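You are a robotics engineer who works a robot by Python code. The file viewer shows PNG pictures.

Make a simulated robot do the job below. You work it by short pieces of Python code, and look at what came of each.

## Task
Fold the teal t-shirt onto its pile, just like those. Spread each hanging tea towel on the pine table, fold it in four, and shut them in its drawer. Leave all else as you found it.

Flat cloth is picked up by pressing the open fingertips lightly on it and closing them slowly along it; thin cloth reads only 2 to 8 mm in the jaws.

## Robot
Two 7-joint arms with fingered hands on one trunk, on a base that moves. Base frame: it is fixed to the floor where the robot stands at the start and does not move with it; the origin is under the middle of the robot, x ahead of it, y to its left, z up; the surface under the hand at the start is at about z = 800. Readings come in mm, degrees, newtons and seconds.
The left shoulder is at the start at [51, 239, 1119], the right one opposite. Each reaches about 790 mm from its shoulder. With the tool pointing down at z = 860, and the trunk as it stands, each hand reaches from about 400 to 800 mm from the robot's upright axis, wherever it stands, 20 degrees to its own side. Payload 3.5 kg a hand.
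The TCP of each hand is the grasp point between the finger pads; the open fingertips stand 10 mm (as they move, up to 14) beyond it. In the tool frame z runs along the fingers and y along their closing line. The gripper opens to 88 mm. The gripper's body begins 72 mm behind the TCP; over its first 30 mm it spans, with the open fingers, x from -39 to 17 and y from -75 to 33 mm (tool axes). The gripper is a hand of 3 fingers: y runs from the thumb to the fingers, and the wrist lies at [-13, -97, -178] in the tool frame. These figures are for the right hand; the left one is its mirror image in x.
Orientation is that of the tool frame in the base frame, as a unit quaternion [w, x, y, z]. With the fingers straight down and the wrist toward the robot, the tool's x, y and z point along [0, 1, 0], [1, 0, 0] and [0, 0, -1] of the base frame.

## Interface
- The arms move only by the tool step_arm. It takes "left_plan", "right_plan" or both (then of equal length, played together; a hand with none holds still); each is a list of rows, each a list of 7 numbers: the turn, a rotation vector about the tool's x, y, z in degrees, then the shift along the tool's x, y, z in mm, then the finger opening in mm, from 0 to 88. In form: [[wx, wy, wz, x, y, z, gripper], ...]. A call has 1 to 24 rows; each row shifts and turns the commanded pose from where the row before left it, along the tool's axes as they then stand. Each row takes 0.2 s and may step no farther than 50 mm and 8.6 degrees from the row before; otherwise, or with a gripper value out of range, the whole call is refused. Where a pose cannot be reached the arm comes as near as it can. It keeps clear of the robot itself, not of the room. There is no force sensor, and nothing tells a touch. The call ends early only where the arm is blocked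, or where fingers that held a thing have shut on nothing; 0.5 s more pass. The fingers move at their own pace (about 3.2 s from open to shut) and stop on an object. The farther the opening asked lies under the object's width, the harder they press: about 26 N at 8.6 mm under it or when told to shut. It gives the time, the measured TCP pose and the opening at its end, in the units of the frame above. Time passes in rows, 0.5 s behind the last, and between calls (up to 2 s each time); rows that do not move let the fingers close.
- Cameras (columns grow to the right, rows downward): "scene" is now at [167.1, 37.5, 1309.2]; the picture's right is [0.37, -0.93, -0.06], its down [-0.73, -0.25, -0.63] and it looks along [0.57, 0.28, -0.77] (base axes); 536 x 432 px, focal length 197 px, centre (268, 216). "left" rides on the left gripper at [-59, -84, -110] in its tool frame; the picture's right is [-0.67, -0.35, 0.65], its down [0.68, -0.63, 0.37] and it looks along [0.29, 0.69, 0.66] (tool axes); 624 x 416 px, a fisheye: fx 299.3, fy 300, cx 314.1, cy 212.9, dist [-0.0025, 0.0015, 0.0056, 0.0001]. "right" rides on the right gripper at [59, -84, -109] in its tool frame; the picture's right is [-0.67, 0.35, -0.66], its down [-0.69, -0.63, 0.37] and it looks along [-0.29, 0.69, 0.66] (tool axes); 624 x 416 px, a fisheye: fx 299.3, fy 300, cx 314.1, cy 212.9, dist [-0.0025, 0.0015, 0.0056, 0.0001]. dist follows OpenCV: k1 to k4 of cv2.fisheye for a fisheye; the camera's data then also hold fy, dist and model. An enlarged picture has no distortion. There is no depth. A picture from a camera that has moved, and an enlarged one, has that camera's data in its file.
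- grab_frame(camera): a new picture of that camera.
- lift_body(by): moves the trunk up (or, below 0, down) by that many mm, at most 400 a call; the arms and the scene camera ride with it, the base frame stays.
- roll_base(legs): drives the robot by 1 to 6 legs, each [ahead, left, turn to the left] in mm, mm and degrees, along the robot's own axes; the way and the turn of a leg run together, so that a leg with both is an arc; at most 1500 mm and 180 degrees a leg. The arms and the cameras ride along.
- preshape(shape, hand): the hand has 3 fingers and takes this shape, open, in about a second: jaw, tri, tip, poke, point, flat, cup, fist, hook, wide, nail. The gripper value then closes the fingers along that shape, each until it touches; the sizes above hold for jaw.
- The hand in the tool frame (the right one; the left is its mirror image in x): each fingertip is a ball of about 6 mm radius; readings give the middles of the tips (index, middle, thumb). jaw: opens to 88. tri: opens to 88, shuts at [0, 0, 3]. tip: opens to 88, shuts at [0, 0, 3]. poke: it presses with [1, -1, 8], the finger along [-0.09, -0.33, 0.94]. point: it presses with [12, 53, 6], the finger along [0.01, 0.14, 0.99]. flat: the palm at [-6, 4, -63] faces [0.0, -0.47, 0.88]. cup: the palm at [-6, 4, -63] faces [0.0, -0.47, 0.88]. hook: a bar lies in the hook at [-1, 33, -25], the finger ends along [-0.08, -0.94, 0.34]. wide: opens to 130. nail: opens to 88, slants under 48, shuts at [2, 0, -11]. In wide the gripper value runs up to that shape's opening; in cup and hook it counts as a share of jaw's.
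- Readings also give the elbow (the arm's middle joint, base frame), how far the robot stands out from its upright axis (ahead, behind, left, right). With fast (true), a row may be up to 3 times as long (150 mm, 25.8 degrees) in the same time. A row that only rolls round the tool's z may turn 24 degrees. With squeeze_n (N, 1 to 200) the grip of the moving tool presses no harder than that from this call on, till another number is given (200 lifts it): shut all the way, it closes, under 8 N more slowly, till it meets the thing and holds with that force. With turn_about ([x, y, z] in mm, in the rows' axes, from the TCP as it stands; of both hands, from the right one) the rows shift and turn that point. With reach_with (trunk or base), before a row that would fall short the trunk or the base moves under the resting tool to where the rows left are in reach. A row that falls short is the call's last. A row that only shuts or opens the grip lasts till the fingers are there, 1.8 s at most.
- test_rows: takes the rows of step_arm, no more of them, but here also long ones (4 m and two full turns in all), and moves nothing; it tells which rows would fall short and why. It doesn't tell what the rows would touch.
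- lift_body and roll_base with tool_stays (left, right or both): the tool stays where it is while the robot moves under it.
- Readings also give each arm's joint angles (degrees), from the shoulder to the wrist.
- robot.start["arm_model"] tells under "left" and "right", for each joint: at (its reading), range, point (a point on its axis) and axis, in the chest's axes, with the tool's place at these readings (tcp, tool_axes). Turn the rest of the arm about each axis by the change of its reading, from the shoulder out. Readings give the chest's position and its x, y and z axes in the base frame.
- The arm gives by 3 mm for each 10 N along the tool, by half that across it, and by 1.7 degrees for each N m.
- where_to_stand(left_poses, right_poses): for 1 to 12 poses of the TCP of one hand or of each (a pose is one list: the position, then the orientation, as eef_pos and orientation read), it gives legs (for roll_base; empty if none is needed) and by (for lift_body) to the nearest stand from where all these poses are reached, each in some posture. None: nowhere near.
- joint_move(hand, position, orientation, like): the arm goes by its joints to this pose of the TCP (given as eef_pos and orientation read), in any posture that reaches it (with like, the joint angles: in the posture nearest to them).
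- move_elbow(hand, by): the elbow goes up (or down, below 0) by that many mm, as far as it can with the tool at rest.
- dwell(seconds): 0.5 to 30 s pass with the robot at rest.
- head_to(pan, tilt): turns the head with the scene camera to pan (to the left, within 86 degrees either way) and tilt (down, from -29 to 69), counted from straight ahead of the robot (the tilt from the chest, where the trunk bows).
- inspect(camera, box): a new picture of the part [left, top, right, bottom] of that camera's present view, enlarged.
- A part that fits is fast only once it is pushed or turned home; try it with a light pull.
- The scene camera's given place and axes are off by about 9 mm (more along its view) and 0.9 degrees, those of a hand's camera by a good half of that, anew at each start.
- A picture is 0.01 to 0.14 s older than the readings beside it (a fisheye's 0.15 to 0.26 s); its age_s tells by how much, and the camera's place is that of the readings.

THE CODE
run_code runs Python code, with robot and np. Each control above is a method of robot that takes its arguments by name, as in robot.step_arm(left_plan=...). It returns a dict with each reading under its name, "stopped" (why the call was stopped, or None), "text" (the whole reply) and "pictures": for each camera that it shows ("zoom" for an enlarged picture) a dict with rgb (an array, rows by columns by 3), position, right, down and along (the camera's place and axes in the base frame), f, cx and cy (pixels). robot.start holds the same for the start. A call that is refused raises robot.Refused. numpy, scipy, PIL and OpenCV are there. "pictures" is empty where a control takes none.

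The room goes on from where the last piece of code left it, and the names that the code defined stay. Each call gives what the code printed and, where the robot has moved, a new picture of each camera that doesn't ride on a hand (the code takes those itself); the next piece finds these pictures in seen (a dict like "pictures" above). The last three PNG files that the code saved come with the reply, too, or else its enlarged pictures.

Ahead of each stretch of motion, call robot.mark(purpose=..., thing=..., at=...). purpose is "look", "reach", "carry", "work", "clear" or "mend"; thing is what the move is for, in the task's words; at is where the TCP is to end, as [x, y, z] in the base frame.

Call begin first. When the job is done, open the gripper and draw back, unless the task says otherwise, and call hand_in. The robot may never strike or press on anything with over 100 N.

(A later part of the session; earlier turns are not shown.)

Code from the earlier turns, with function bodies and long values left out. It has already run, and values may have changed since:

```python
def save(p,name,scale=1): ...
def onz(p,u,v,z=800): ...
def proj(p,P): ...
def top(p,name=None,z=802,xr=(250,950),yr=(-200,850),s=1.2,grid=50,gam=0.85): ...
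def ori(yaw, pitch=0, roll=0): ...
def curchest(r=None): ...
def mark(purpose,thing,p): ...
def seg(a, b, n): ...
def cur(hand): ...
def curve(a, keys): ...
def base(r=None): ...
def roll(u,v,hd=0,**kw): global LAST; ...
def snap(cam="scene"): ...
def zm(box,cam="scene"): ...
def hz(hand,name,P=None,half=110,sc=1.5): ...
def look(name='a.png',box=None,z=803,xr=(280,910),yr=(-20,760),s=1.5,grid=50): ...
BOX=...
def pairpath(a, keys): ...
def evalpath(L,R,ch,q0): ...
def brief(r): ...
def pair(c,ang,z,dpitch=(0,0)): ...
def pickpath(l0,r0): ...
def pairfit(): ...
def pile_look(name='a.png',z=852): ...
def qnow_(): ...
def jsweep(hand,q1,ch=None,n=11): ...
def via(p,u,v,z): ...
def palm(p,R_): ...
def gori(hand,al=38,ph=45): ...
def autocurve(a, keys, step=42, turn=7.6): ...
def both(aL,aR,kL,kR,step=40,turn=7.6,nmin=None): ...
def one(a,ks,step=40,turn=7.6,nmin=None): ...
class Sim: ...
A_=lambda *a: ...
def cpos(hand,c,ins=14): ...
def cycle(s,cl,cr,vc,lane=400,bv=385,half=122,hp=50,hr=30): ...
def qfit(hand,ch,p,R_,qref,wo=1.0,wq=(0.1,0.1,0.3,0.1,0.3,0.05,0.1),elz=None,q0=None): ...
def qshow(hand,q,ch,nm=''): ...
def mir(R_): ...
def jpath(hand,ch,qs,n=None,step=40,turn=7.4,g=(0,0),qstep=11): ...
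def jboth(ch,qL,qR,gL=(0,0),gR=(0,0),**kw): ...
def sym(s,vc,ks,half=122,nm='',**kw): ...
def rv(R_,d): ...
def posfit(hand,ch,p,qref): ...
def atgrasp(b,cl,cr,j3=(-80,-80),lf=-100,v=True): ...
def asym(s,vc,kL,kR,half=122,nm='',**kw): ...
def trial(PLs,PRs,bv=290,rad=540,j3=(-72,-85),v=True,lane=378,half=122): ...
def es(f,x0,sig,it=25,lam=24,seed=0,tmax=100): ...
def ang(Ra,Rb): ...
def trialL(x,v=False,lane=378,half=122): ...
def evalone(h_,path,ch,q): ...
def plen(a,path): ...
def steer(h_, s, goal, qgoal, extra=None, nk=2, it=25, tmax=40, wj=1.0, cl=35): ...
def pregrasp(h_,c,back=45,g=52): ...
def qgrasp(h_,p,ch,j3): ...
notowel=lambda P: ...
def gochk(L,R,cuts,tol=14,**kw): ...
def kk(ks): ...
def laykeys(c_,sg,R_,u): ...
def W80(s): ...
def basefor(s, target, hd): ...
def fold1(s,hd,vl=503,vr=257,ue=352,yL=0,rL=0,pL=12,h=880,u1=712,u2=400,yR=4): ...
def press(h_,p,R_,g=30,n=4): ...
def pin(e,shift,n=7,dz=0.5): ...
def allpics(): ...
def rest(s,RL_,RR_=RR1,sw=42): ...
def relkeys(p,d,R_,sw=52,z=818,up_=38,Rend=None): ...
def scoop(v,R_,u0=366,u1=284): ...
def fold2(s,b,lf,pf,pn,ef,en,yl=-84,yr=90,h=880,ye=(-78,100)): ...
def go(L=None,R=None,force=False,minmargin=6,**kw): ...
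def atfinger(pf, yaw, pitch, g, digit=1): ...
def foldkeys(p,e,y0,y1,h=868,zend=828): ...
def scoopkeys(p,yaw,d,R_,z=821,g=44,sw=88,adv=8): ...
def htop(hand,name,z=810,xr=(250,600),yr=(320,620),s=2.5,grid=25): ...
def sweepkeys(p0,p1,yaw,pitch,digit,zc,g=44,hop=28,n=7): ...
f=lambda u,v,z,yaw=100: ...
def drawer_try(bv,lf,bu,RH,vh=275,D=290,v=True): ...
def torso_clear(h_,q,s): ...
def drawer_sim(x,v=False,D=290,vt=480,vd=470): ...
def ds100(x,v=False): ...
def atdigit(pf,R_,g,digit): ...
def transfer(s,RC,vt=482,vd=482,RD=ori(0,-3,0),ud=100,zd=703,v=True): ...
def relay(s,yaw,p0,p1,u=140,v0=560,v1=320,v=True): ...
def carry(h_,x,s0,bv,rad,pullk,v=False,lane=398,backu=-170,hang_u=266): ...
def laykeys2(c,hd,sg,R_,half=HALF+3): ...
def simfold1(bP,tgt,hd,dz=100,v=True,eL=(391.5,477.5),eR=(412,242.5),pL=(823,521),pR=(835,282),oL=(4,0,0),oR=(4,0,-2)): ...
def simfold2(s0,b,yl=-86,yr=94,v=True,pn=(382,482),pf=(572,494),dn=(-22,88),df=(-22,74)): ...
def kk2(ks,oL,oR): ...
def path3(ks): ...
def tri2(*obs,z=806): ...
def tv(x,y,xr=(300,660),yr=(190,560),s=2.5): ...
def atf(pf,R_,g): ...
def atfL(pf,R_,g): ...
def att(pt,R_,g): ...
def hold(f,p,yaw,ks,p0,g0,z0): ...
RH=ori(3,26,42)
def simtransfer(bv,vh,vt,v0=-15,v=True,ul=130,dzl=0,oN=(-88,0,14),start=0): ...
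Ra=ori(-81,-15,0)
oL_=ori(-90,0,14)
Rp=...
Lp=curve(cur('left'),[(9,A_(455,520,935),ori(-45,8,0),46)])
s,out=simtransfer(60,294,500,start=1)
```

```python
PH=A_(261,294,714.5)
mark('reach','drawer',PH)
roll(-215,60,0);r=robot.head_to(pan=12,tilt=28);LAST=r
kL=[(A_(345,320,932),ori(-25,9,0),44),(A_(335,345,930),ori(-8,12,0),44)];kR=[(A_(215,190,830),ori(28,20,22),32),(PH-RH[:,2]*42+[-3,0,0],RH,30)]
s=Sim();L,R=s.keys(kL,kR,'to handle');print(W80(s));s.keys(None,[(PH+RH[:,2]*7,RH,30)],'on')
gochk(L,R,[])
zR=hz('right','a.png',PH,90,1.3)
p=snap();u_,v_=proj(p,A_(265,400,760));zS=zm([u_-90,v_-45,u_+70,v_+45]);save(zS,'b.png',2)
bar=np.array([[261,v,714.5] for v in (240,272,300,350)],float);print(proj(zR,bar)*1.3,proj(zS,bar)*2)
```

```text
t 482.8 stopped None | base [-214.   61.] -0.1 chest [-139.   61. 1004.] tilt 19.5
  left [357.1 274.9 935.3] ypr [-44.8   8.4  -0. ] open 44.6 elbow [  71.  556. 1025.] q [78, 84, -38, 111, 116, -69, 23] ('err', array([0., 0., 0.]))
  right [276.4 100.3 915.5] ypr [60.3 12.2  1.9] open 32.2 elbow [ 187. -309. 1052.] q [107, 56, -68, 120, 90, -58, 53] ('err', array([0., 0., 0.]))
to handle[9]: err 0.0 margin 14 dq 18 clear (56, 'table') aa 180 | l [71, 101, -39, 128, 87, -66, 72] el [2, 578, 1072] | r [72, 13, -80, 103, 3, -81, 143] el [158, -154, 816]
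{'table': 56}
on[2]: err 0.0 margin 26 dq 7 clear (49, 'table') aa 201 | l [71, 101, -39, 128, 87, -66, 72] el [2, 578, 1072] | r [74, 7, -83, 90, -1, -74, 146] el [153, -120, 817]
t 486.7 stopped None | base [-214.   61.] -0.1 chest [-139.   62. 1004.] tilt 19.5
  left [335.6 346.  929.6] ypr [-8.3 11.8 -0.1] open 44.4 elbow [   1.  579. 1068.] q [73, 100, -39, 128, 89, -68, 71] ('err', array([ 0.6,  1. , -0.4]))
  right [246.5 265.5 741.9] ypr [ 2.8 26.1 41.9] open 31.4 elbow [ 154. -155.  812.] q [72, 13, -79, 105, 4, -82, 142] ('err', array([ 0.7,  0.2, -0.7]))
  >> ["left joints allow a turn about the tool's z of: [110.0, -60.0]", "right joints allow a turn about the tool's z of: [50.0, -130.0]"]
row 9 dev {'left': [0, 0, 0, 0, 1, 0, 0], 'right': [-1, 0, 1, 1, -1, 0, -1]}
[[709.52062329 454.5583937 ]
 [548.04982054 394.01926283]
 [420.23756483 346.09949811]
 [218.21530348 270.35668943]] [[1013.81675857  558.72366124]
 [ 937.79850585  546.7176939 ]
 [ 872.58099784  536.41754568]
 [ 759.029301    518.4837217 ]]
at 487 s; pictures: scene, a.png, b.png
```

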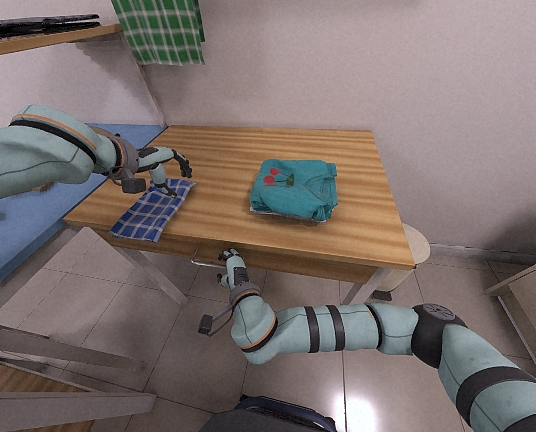

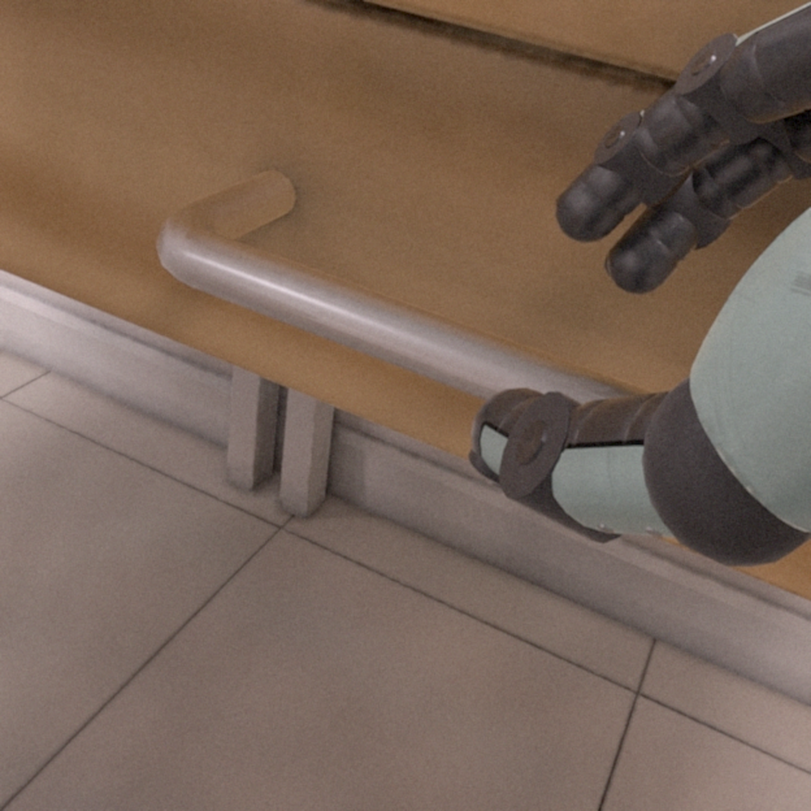

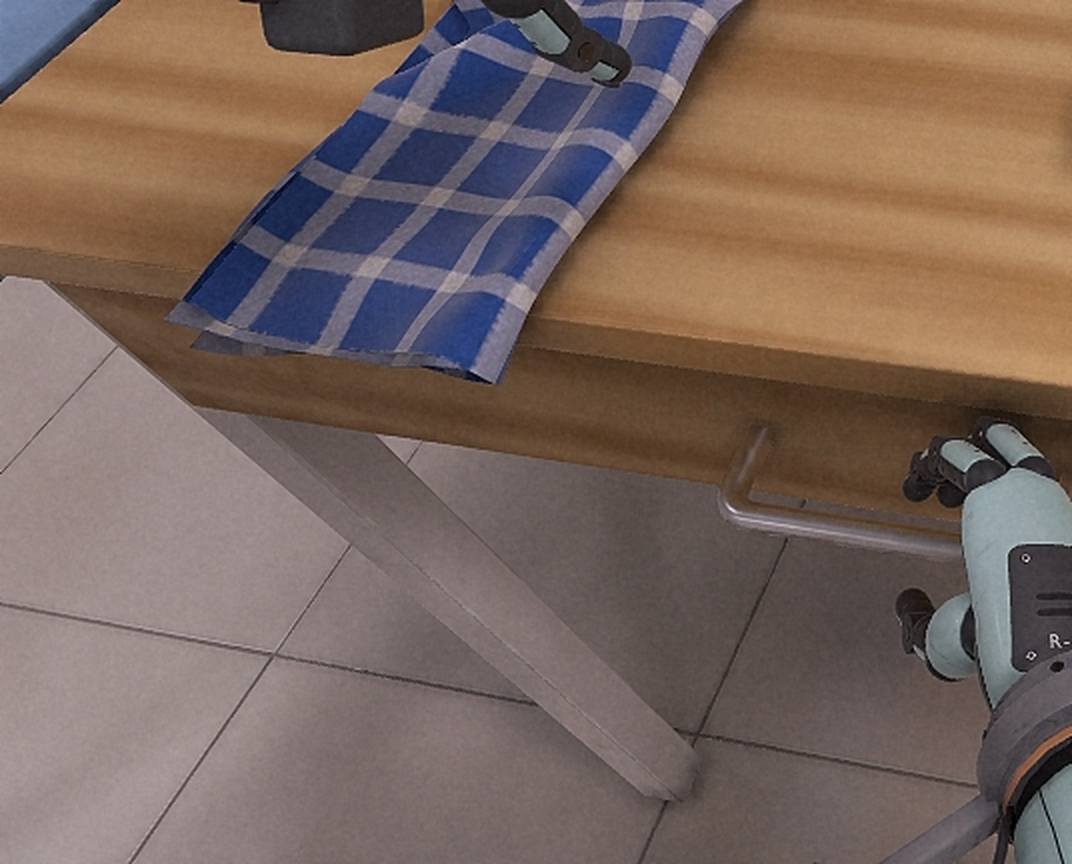

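```python
e=(PH+RH[:,2]*7,RH,30)
go(None,seg(cur('right'),e,3)+[(e[0],RH,0)]);print(LAST['right_fingertips'])
zR=hz('right','a.png',PH,70,1.0)
print(LAST['right_opening'])
```

```text
t 489.2 stopped None | base [-214.   61.] -0.1 chest [-139.   62. 1004.] tilt 19.5
  left [335.4 346.  929.6] ypr [-7.9 11.8 -0.1] open 44.4 elbow [   1.  579. 1068.] q [73, 100, -39, 128, 89, -68, 72] ('err', array([ 0.4,  1. , -0.4]))
  right [265.7 299.2 710.2] ypr [ 2.9 26.  41.9] open 0.0 elbow [ 150. -121.  814.] q [74, 7, -81, 91, -1, -74, 144] ('err', array([2.6, 0.4, 0.4]))
  >> ["right joints allow a turn about the tool's z of: [50.0, -100.0]"]
[[5.1, 5.7, 3.3], [-9.4, 0.6, 3.2], [-0.2, -8.1, 1.8]]
0.0
at 489 s; pictures: scene, a.png
```

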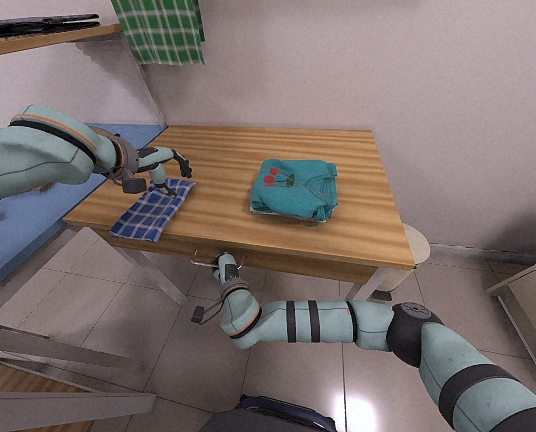

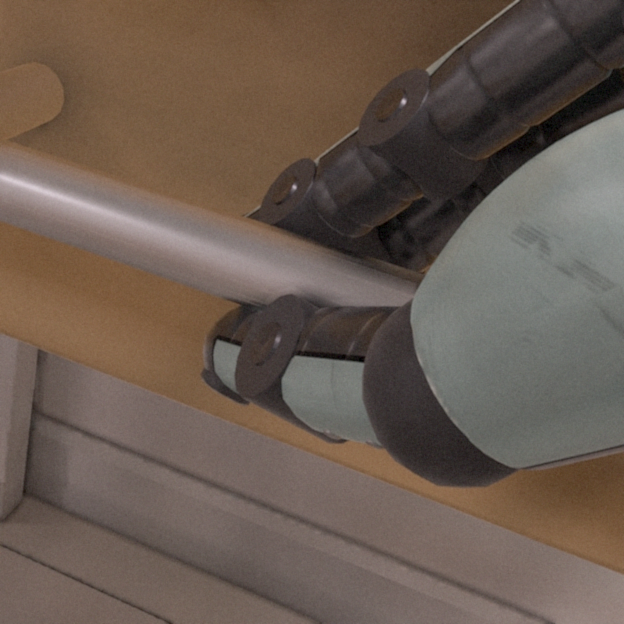

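```python
mark('work','drawer',PH-[290,0,0])
b=base();B_shut=b.copy();roll(b[0]-290,b[1],b[2]);print(LAST['right_fingertips'])
p=snap();save(p,'a.png',2)
u_,v_=proj(p,A_(170,330,730));z1=zm([max(0,u_-100),v_-60,u_+130,v_+70]);save(z1,'b.png',2)
```

```text
t 493.1 stopped None | base [-503.   62.] -0.1 chest [-429.   62. 1004.] tilt 19.6
  left [ 44.7 344.7 929.4] ypr [-7.9 11.8 -0.1] open 44.4 elbow [-290.  578. 1068.] q [73, 101, -39, 128, 89, -68, 72] ('err', array([0., 0., 0.]))
  right [-23.8 298.5 707.2] ypr [ 2.6 26.  41.8] open 0.0 elbow [-142. -122.  813.] q [74, 7, -81, 90, -1, -74, 145] ('err', array([0., 0., 0.]))
[[5.3, 3.8, 4.2], [-8.4, -5.1, -0.2], [1.3, -2.8, 0.1]]
at 493 s; pictures: scene, a.png, b.png
```

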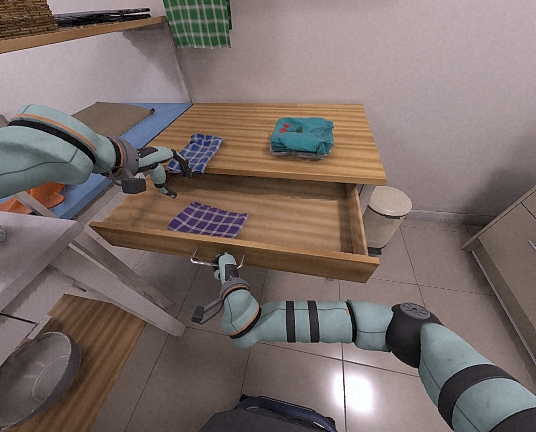

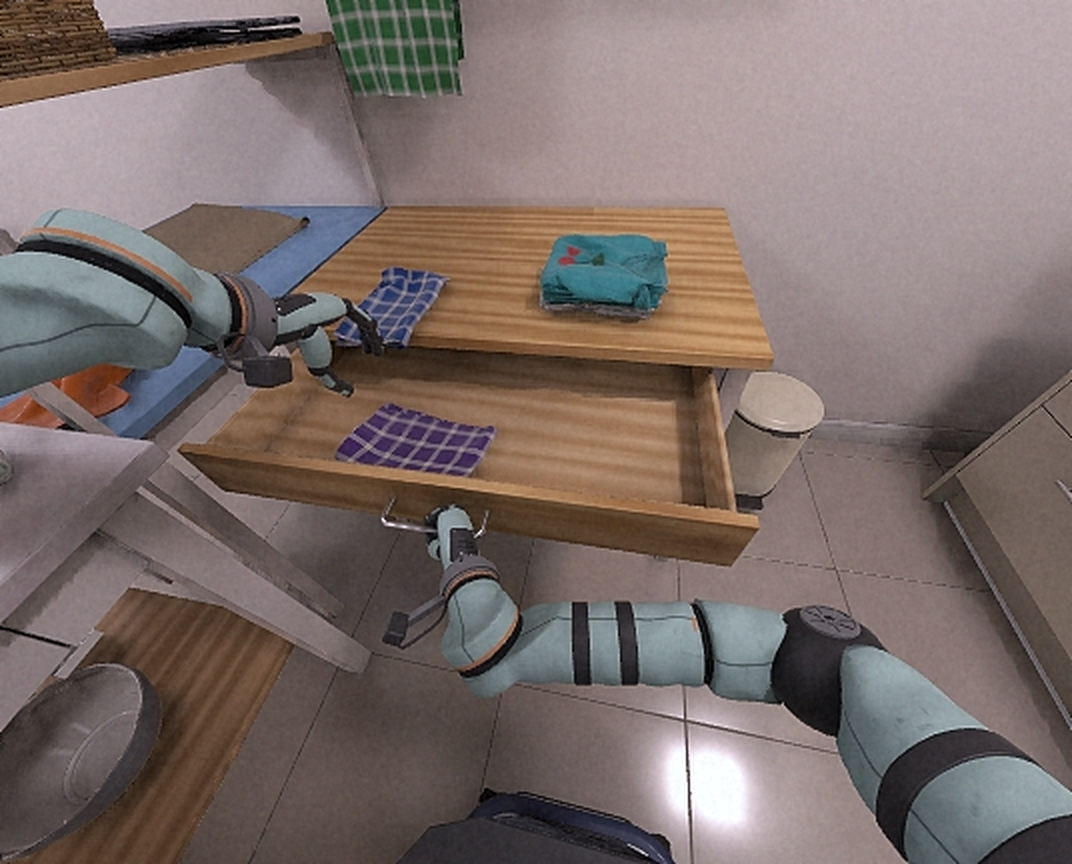

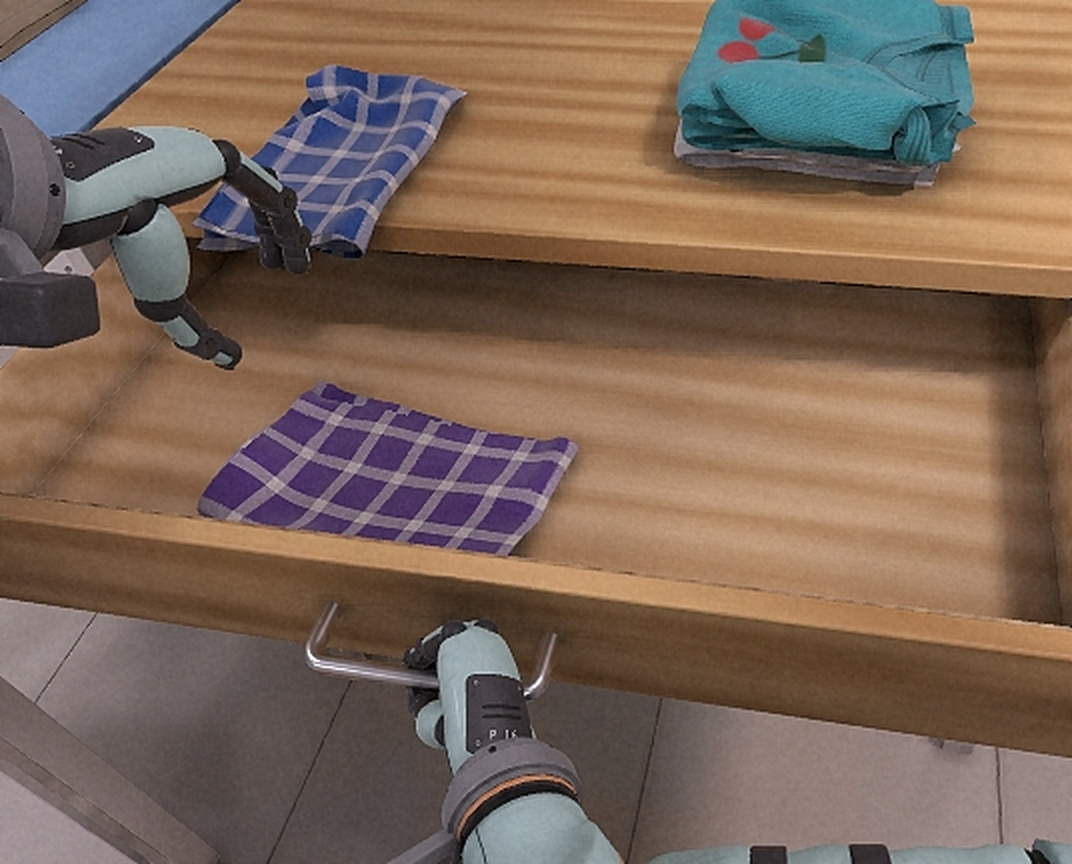

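```python
BOX['front']=([5,-108,665],[30,692,772]);RC=ori(14,38,3)
s=Sim();L,_=s.keys([(A_(165,462,870),ori(7,25,2),46),atdigit((238,498,777),RC,52,-1)],None,'to towel');print(W80(s))
mark('reach','blue tea towel',[282,505,806])
gochk(L,None,[])
zL=hz('left','a.png',A_(270,505,800),90,1.4)
p=snap();u_,v_=proj(p,A_(270,500,800));zS=zm([u_-40,v_-30,u_+40,v_+30]);save(zS,'b.png',2)
```

```text
to towel[9]: err 0.0 margin 20 dq 11 clear (21, 'white') aa 177 | l [59, 66, -41, 77, 14, -42, 87] el [-197, 530, 914] | r [74, 7, -81, 90, -1, -74, 145] el [-136, -122, 816]
{'white': 21}
t 496.1 stopped None | base [-502.   62.] -0.1 chest [-429.   62. 1004.] tilt 19.6
  left [261.2 503.1 799.8] ypr [13.8 38.1  3.2] open 51.6 elbow [-202.  529.  912.] q [59, 66, -40, 78, 15, -43, 86] ('err', array([ 0.2, -0.5,  1.1]))
  right [-23.  298.6 706.7] ypr [ 2.4 25.9 41.8] open 0.0 elbow [-143. -121.  813.] q [74, 7, -81, 90, -1, -74, 145] ('err', array([ 0.8,  0.1, -0.5]))
  >> ["left joints allow a turn about the tool's z of: [100.0, -120.0]"]
row 9 dev {'left': [0, 0, 1, 1, 0, -1, 0]}
at 496 s; pictures: scene, a.png, b.png
```

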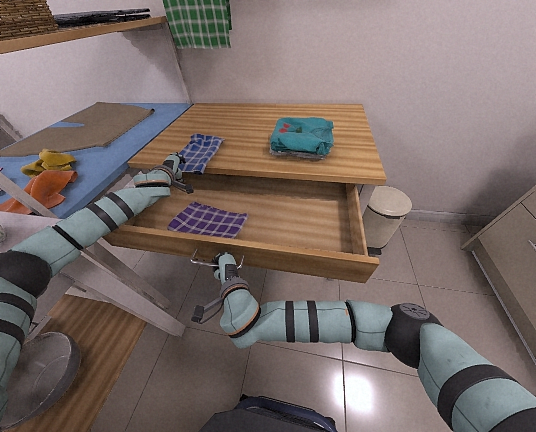

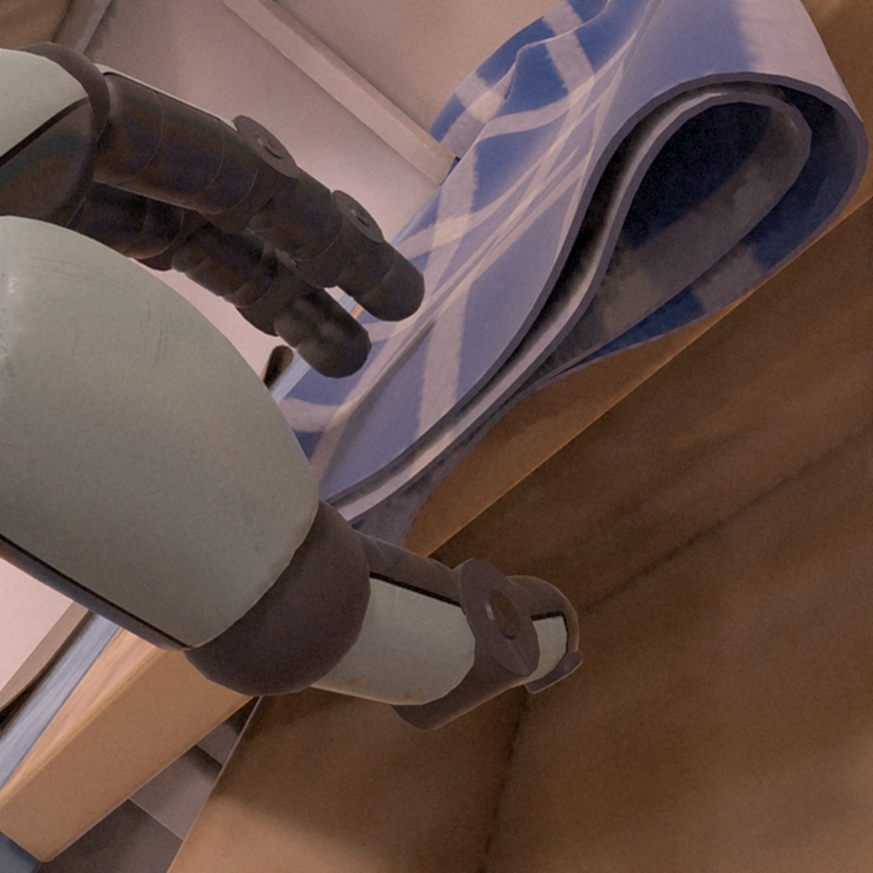

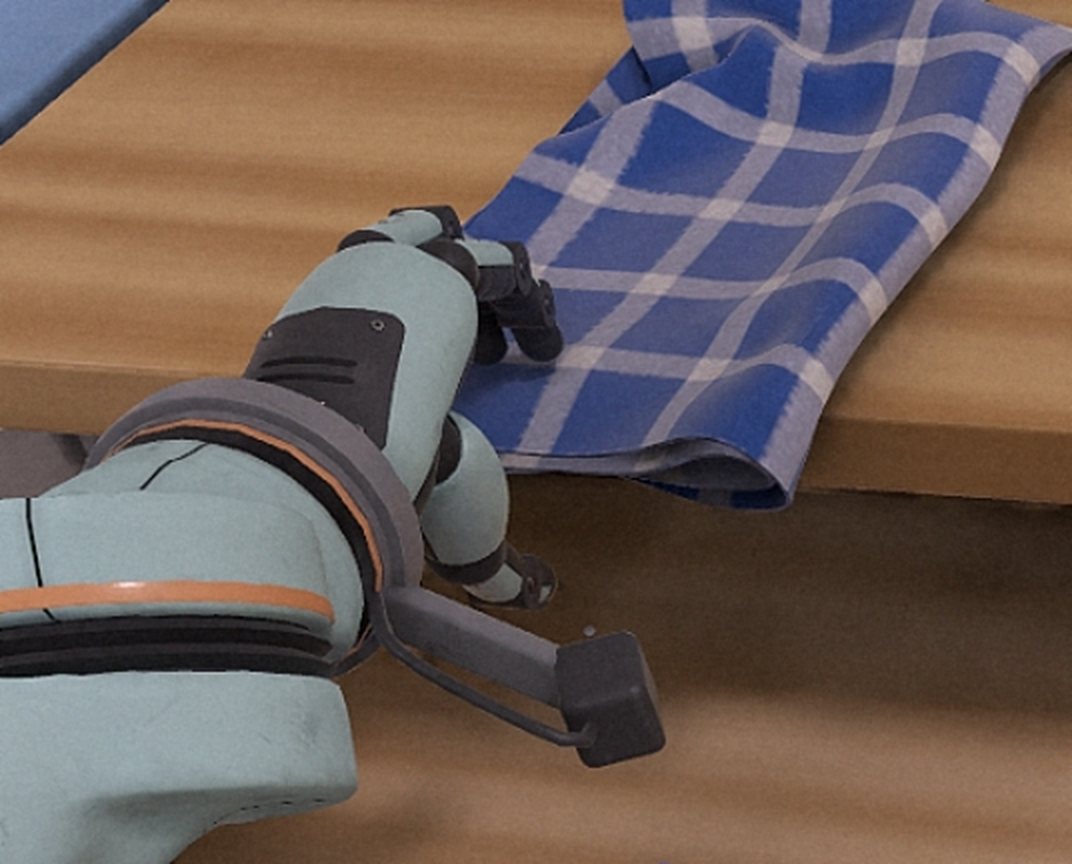

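```python
vt=502
L=curve(cur('left'),[(3,)+atdigit((279,vt,780),RC,52,-1),(2,)+atdigit((279,vt,795),RC,44,-1)])+[atdigit((278,vt,797),RC,g,-1) for g in (38,32,26,20,14,8,0,0,0)]
go(L,None);print(LAST['left_fingertips'])
zL=hz('left','a.png',None,80,1.4)
p=snap();u_,v_=proj(p,A_(300,500,800));zS=zm([u_-40,v_-35,u_+40,v_+25]);save(zS,'b.png',2)
```

```text
t 499.4 stopped None | base [-502.   62.] -0.1 chest [-430.   61. 1004.] tilt 19.5
  left [281.2 501.1 809.3] ypr [13.8 38.6  3.1] open 0.0 elbow [-185.  515.  913.] q [63, 63, -40, 72, 15, -41, 82] ('err', array([ 0.1, -1.6,  6.6]))
  right [-23.  298.5 706.9] ypr [ 2.4 25.9 41.8] open 0.0 elbow [-143. -121.  813.] q [74, 7, -81, 90, -1, -74, 145] ('err', array([ 0.8,  0. , -0.3]))
  >> ["left joints allow a turn about the tool's z of: [80.0, -100.0]"]
[[-4.6, 9.5, 4.8], [10.2, 8.7, 4.3], [0.6, -6.1, 2.3]]
at 500 s; pictures: scene, a.png, b.png
```

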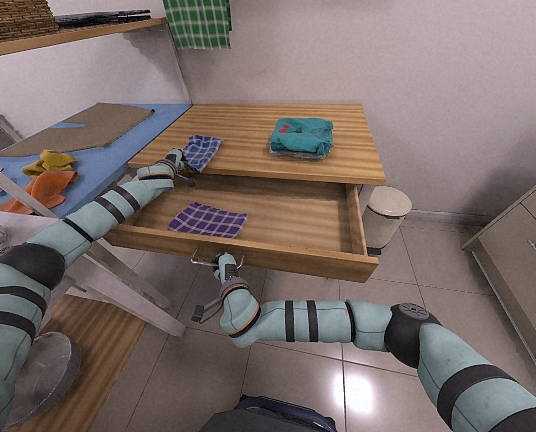

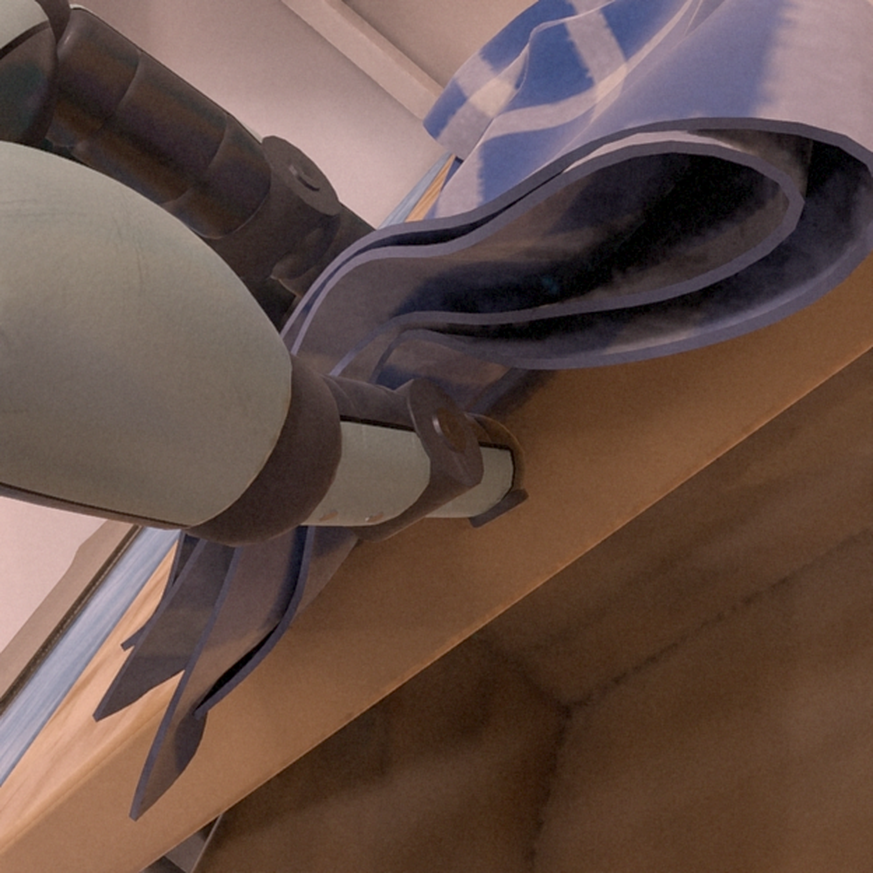

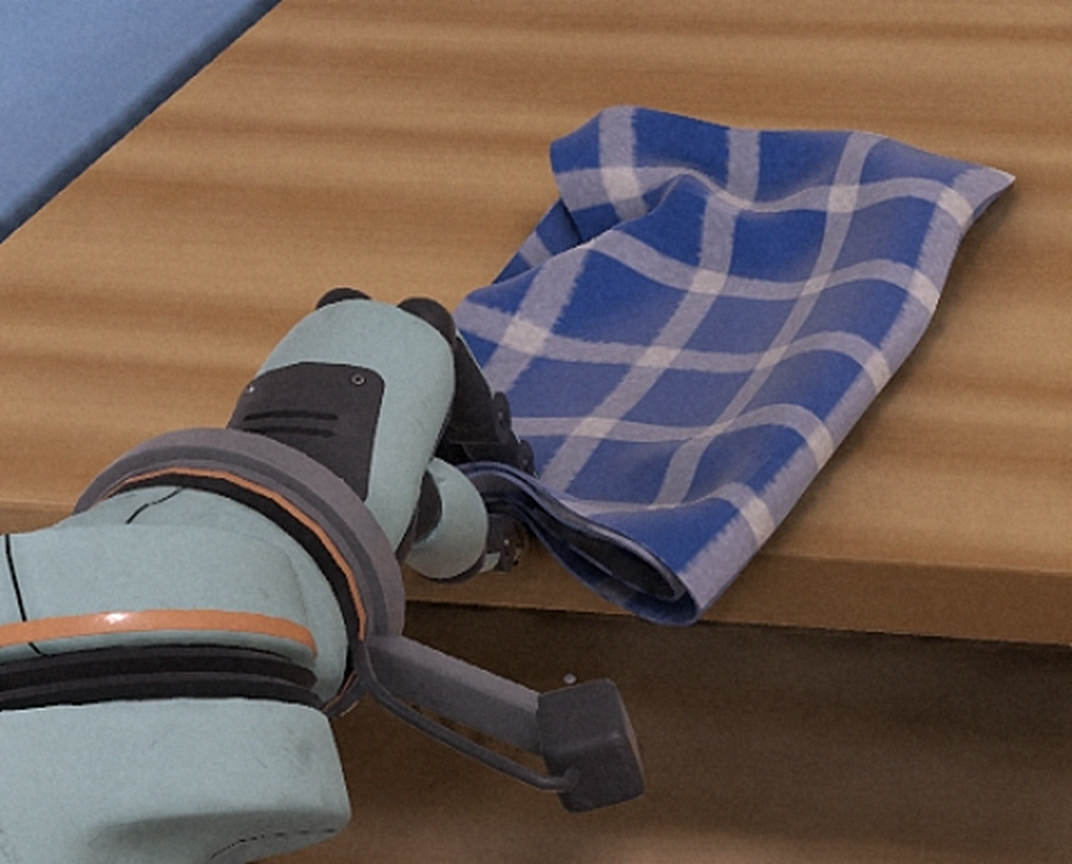

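```python
import inspect as _i
a=snap();b=snap('left')
from PIL import Image
Image.fromarray(a['rgb']).resize((1072,864),Image.LANCZOS).save('a.png');Image.fromarray(b['rgb']).save('b.png')
print(cur('left'),cur('right'))
```

```text
(array([281.12788629, 502.64502427, 802.66129588]), array([[-0.27285447,  0.76460347,  0.5838938 ],
       [ 0.96117095,  0.19063706,  0.19951923],
       [ 0.0412413 ,  0.61566148, -0.78693081]]), 0) (array([-23.83135372, 298.4773971 , 707.2       ]), array([[-0.32613962,  0.89758079,  0.29661706],
       [ 0.73121664,  0.04066785,  0.68093198],
       [ 0.59912868,  0.43897022, -0.6695894 ]]), 0)
at 500 s; pictures: a.png, b.png
```

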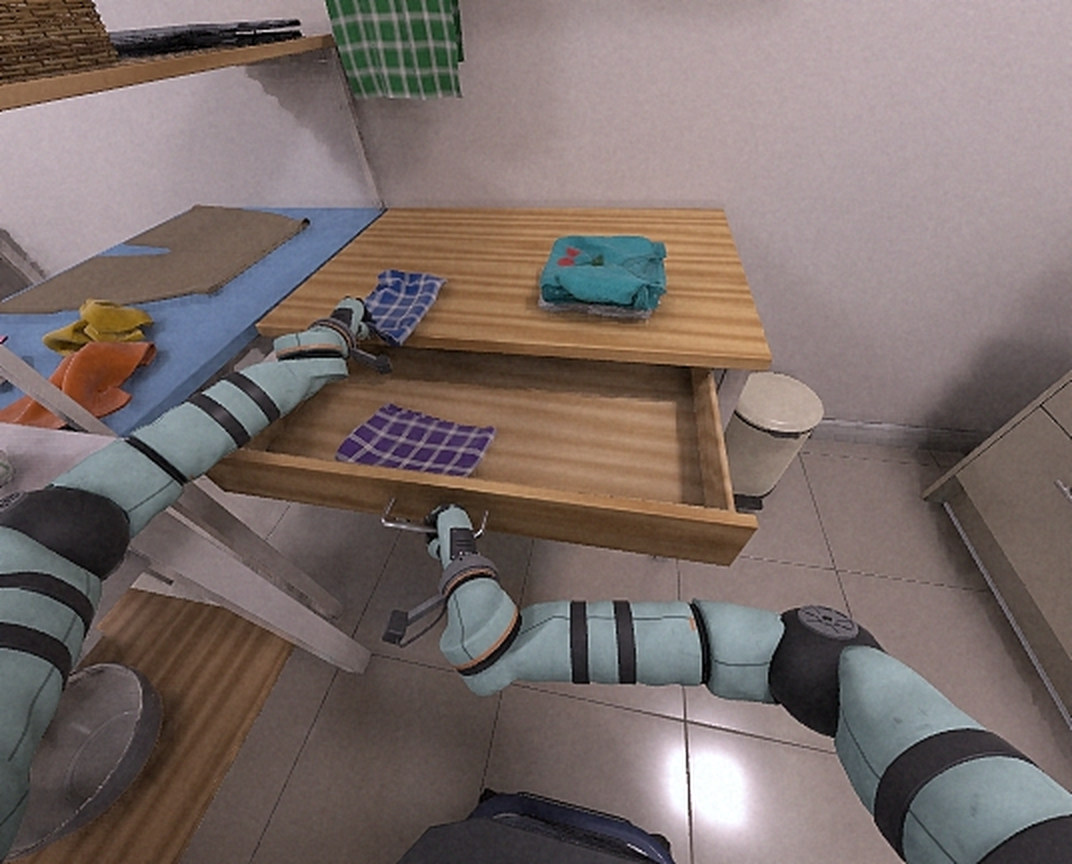

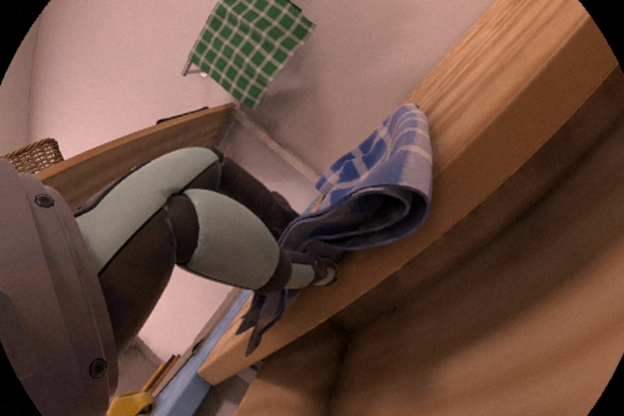

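```python
ul=130;v0=-15
kc=[(A_(270,497,860),ori(8,30,2),0),(A_(200,460,1000),ori(-15,5,0),0),(A_(150,260,985),ori(-65,-12,0),0),(A_(ul,v0+60,945),Ra,0)]
L=one(cur('left'),kc,step=32)
print(len(L))
mark('carry','blue tea towel',kc[-1][0])
# picture after the lift, on the way
n=[i for i,e in enumerate(L) if e[0][2]>995][0]+1
go(L=L[:n])
a=snap();save(a,'a.png',2);b=snap('left');save(b,'b.png');Lrest=L[n:]
```

```text
22
t 501.7 stopped None | base [-502.   62.] -0.1 chest [-429.   62. 1004.] tilt 19.7
  left [ 199.5  459.1 1002.2] ypr [-15.1   5.3   0.2] open 0.0 elbow [-177.  518. 1065.] q [100, 78, -52, 64, 116, -83, 20] ('err', array([-0.5, -0.9,  2.2]))
  right [-22.5 298.7 706.9] ypr [ 2.4 25.8 41.9] open 0.0 elbow [-142. -121.  813.] q [74, 7, -81, 90, -1, -74, 144] ('err', array([ 1.3,  0.2, -0.3]))
  >> ["left joints allow a turn about the tool's z of: [30.0, -110.0]"]
at 502 s; pictures: scene, a.png, b.png
```

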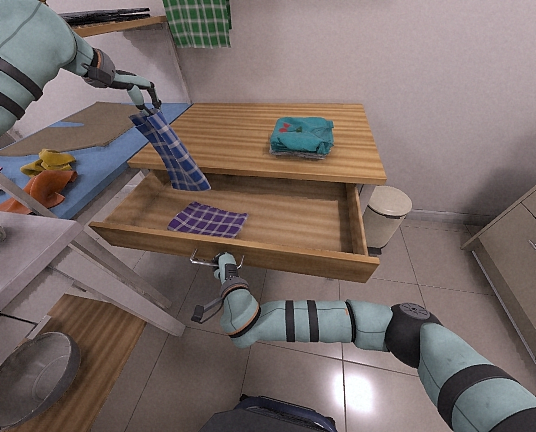

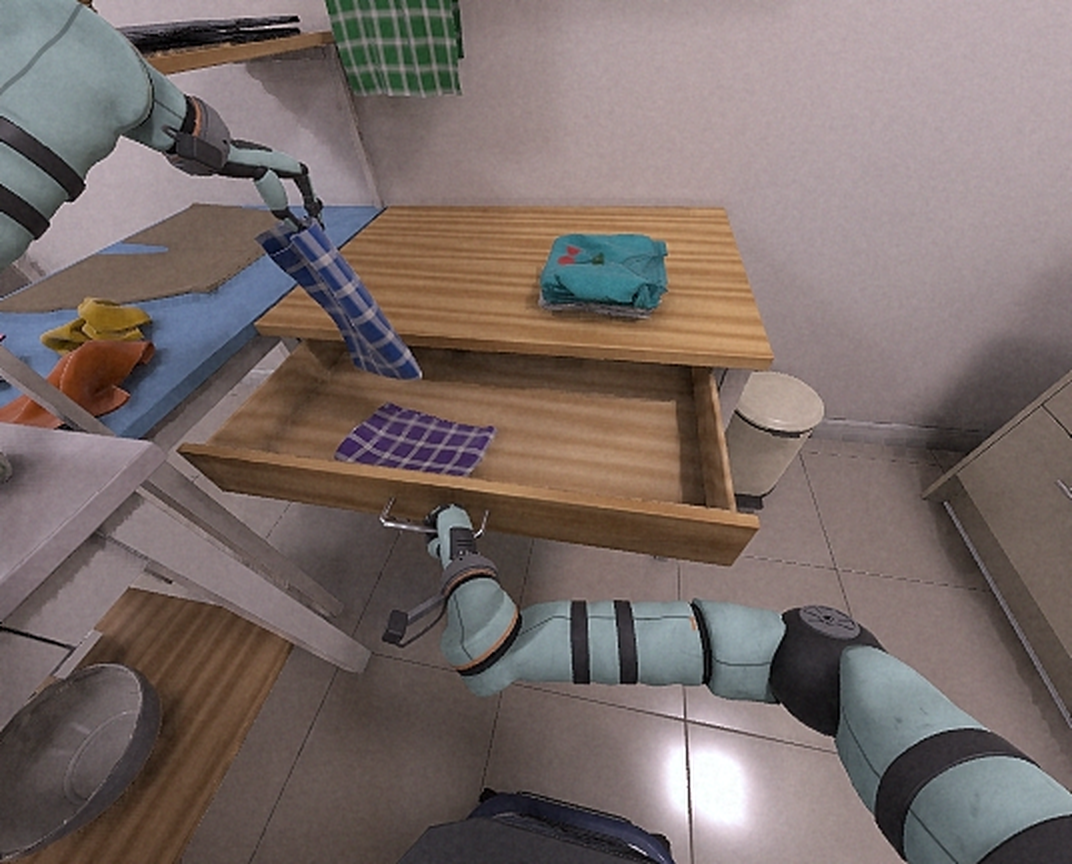

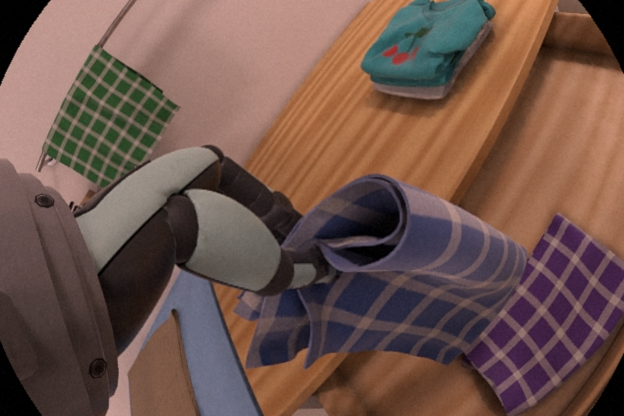

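```python
mark('carry','blue tea towel',Lrest[-1][0])
go(L=Lrest)
a=snap();save(a,'a.png',2);b=snap('left');save(b,'b.png');z=zm([200,120,380,280]);save(z,'c.png',1.5)
```

```text
t 506.3 stopped None | base [-502.   62.] -0.1 chest [-429.   61. 1004.] tilt 19.6
  left [129.4  43.5 945.7] ypr [-81.3 -14.9   0.2] open 0.0 elbow [ -73.  279. 1062.] q [115, 28, -58, 52, 132, -108, 4] ('err', array([-0.6, -1.5,  0.7]))
  right [-22.5 298.6 707. ] ypr [ 2.4 25.8 41.9] open 0.0 elbow [-143. -120.  813.] q [74, 7, -81, 90, -1, -74, 144] ('err', array([ 1.3,  0.1, -0.2]))
  >> ["left joints allow a turn about the tool's z of: [20.0, -120.0]"]
at 507 s; pictures: scene, a.png, b.png, c.png
```

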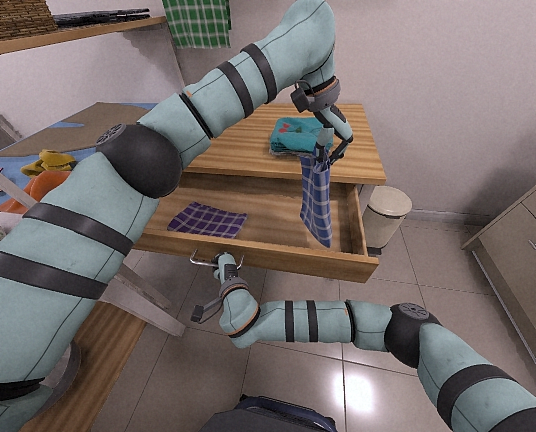

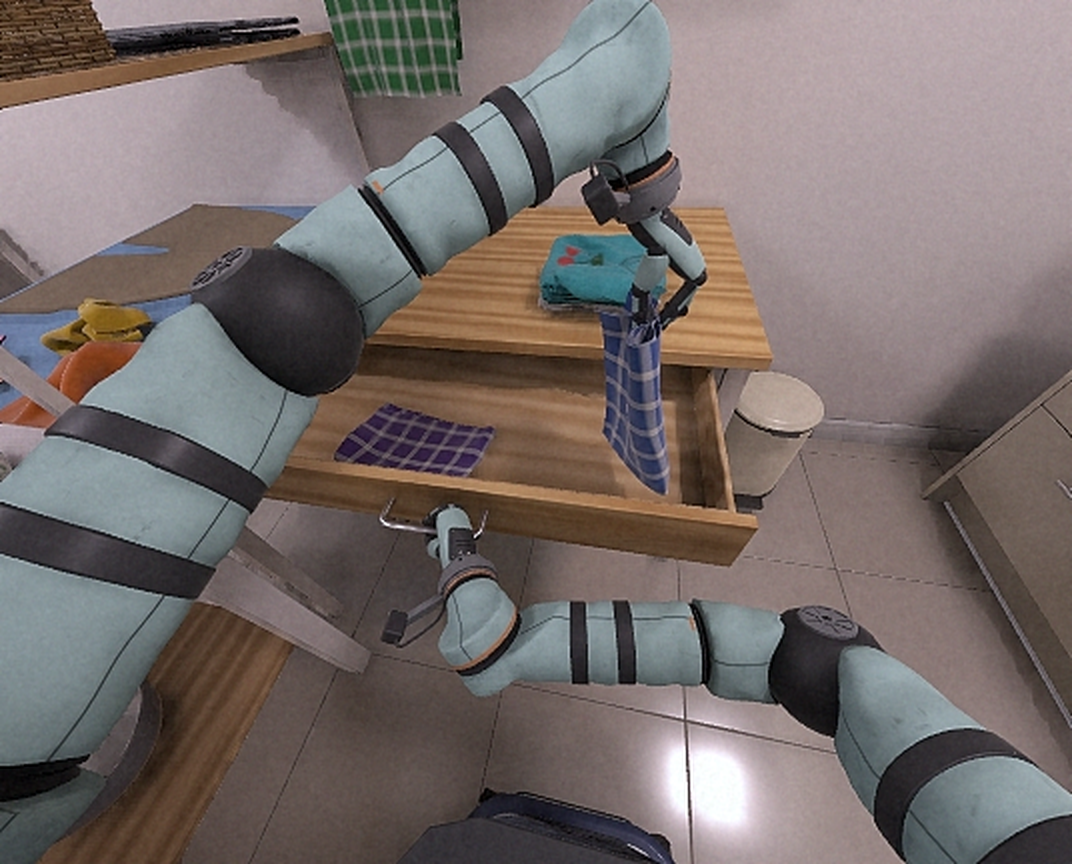

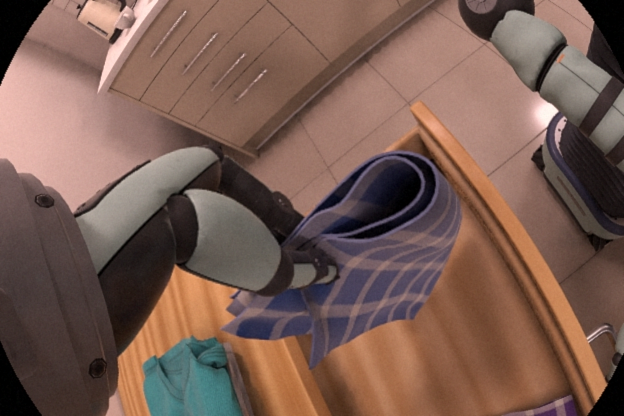

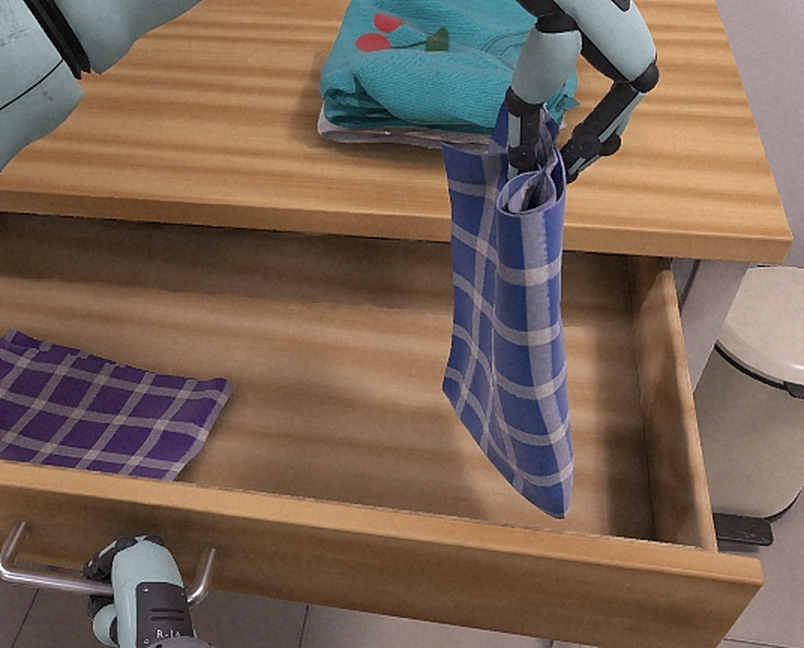

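```python
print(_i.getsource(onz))
for zz in (700,715,730):
    print(zz,[onz(z,(x/1.5,y/1.5),zz).round() for x,y in [(565,517),(445,392)]])
print([onz(z,(x/1.5,y/1.5),681).round() for x,y in [(233,382),(180,480),(655,530),(632,310)]])
```

```text
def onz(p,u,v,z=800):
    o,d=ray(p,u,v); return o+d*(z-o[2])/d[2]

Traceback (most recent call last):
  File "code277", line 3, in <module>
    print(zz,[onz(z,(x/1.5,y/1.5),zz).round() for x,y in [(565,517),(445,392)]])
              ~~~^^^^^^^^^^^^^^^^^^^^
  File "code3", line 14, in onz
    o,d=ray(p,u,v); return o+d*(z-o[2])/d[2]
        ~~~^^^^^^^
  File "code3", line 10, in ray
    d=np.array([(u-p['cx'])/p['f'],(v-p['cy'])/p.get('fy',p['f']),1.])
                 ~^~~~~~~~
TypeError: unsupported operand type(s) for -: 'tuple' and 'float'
at 507 s; pictures: none, as the robot has not moved
```

```python
for zz in (700,715,730):
    print(zz,[onz(z,x/1.5,y/1.5,zz).round() for x,y in [(565,517),(445,392)]])
print([onz(z,x/1.5,y/1.5,681).round() for x,y in [(233,382),(180,480),(655,530),(632,310)]])
```

```text
700 [array([ 85., -12., 700.]), array([191.,  81., 700.])]
715 [array([ 75., -10., 715.]), array([178.,  80., 715.])]
730 [array([ 65.,  -7., 730.]), array([165.,  80., 730.])]
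[array([195., 263., 681.]), array([ 88., 278., 681.]), array([ 97., -78., 681.]), array([330., -77., 681.])]
at 507 s; pictures: none, as the robot has not moved
```

```python
for yw in (-81,-88,-92,-96):
  for pt in (-15,-8):
    ks=[(A_(135,-32,908),ori(yw,pt,0),0),(A_(135,0,858),ori(yw,pt,0),0),(A_(135,115,767),ori(max(yw,-90),-10,0),0),(A_(135,178,735),ori(max(yw,-87),-10,0),0)]
    L=one(cur('left'),ks,step=25)
    e=evalpath(L,None,curchest(),qnow_());print(yw,pt,brief(e),np.round(e['Q']['left'][4]))
```

```text
-81 -15 {'err': np.float64(0.1), 'margin': 26, 'dq': 9, 'clear': ('front', 71)} [ 116.   12.  -60.   33.  125. -100.   -5.]
-81 -8 {'err': np.float64(0.0), 'margin': 35, 'dq': 6, 'clear': ('front', 71)} [111.  19. -57.  45. 122. -93.  -4.]
-88 -15 {'err': np.float64(0.2), 'margin': 16, 'dq': 10, 'clear': ('front', 74)} [ 117.    9.  -58.   26.  127. -103.  -14.]
-88 -8 {'err': np.float64(0.0), 'margin': 33, 'dq': 7, 'clear': ('front', 74)} [112.  16. -56.  39. 126. -97. -13.]
-92 -15 {'err': np.float64(1.9), 'margin': 9, 'dq': 13, 'clear': ('front', 74)} [ 119.    7.  -57.   19.  128. -105.  -21.]
-92 -8 {'err': np.float64(0.0), 'margin': 28, 'dq': 8, 'clear': ('front', 74)} [ 113.   14.  -55.   35.  127. -100.  -18.]
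-96 -15 {'err': np.float64(47.9), 'margin': 1, 'dq': 18, 'clear': ('table', 59)} [ 121.    3.  -57.   11.  130. -107.  -28.]
-96 -8 {'err': np.float64(0.1), 'margin': 22, 'dq': 9, 'clear': ('front', 74)} [ 114.   12.  -54.   29.  129. -102.  -23.]
at 507 s; pictures: none, as the robot has not moved
```

```python
ks=[(A_(135,-28,908),ori(-96,-8,0),0),(A_(135,2,858),ori(-96,-8,0),0),(A_(135,115,767),ori(-91,-8,0),0),(A_(135,178,735),ori(-88,-8,0),0)]
L=one(cur('left'),ks,step=22);print(len(L))
mark('carry','blue tea towel',ks[-1][0])
go(L=L)
a=snap();b=snap('left');save(b,'b.png');z=zm([200,130,380,280]);save(z,'c.png',1.5)
top(z,'a.png',z=683,xr=(20,330),yr=(-100,380),s=2.2)
```

```text
18
t 511.5 stopped None | base [-502.   62.] -0.1 chest [-429.   61. 1004.] tilt 19.6
  left [134.6 177.8 735.3] ypr [-88.2  -8.    0.2] open 0.0 elbow [-102.  406.  927.] q [83, 43, -54, 68, 120, -88, -27] ('err', array([-0.4, -0.2,  0.3]))
  right [-22.1 298.5 706.9] ypr [ 2.3 25.8 41.8] open 0.0 elbow [-143. -120.  813.] q [74, 7, -81, 90, -1, -74, 144] ('err', array([ 1.7,  0. , -0.3]))
  >> ["left joints allow a turn about the tool's z of: [40.0, -150.0]"]
at 512 s; pictures: scene, b.png, c.png, a.png
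```

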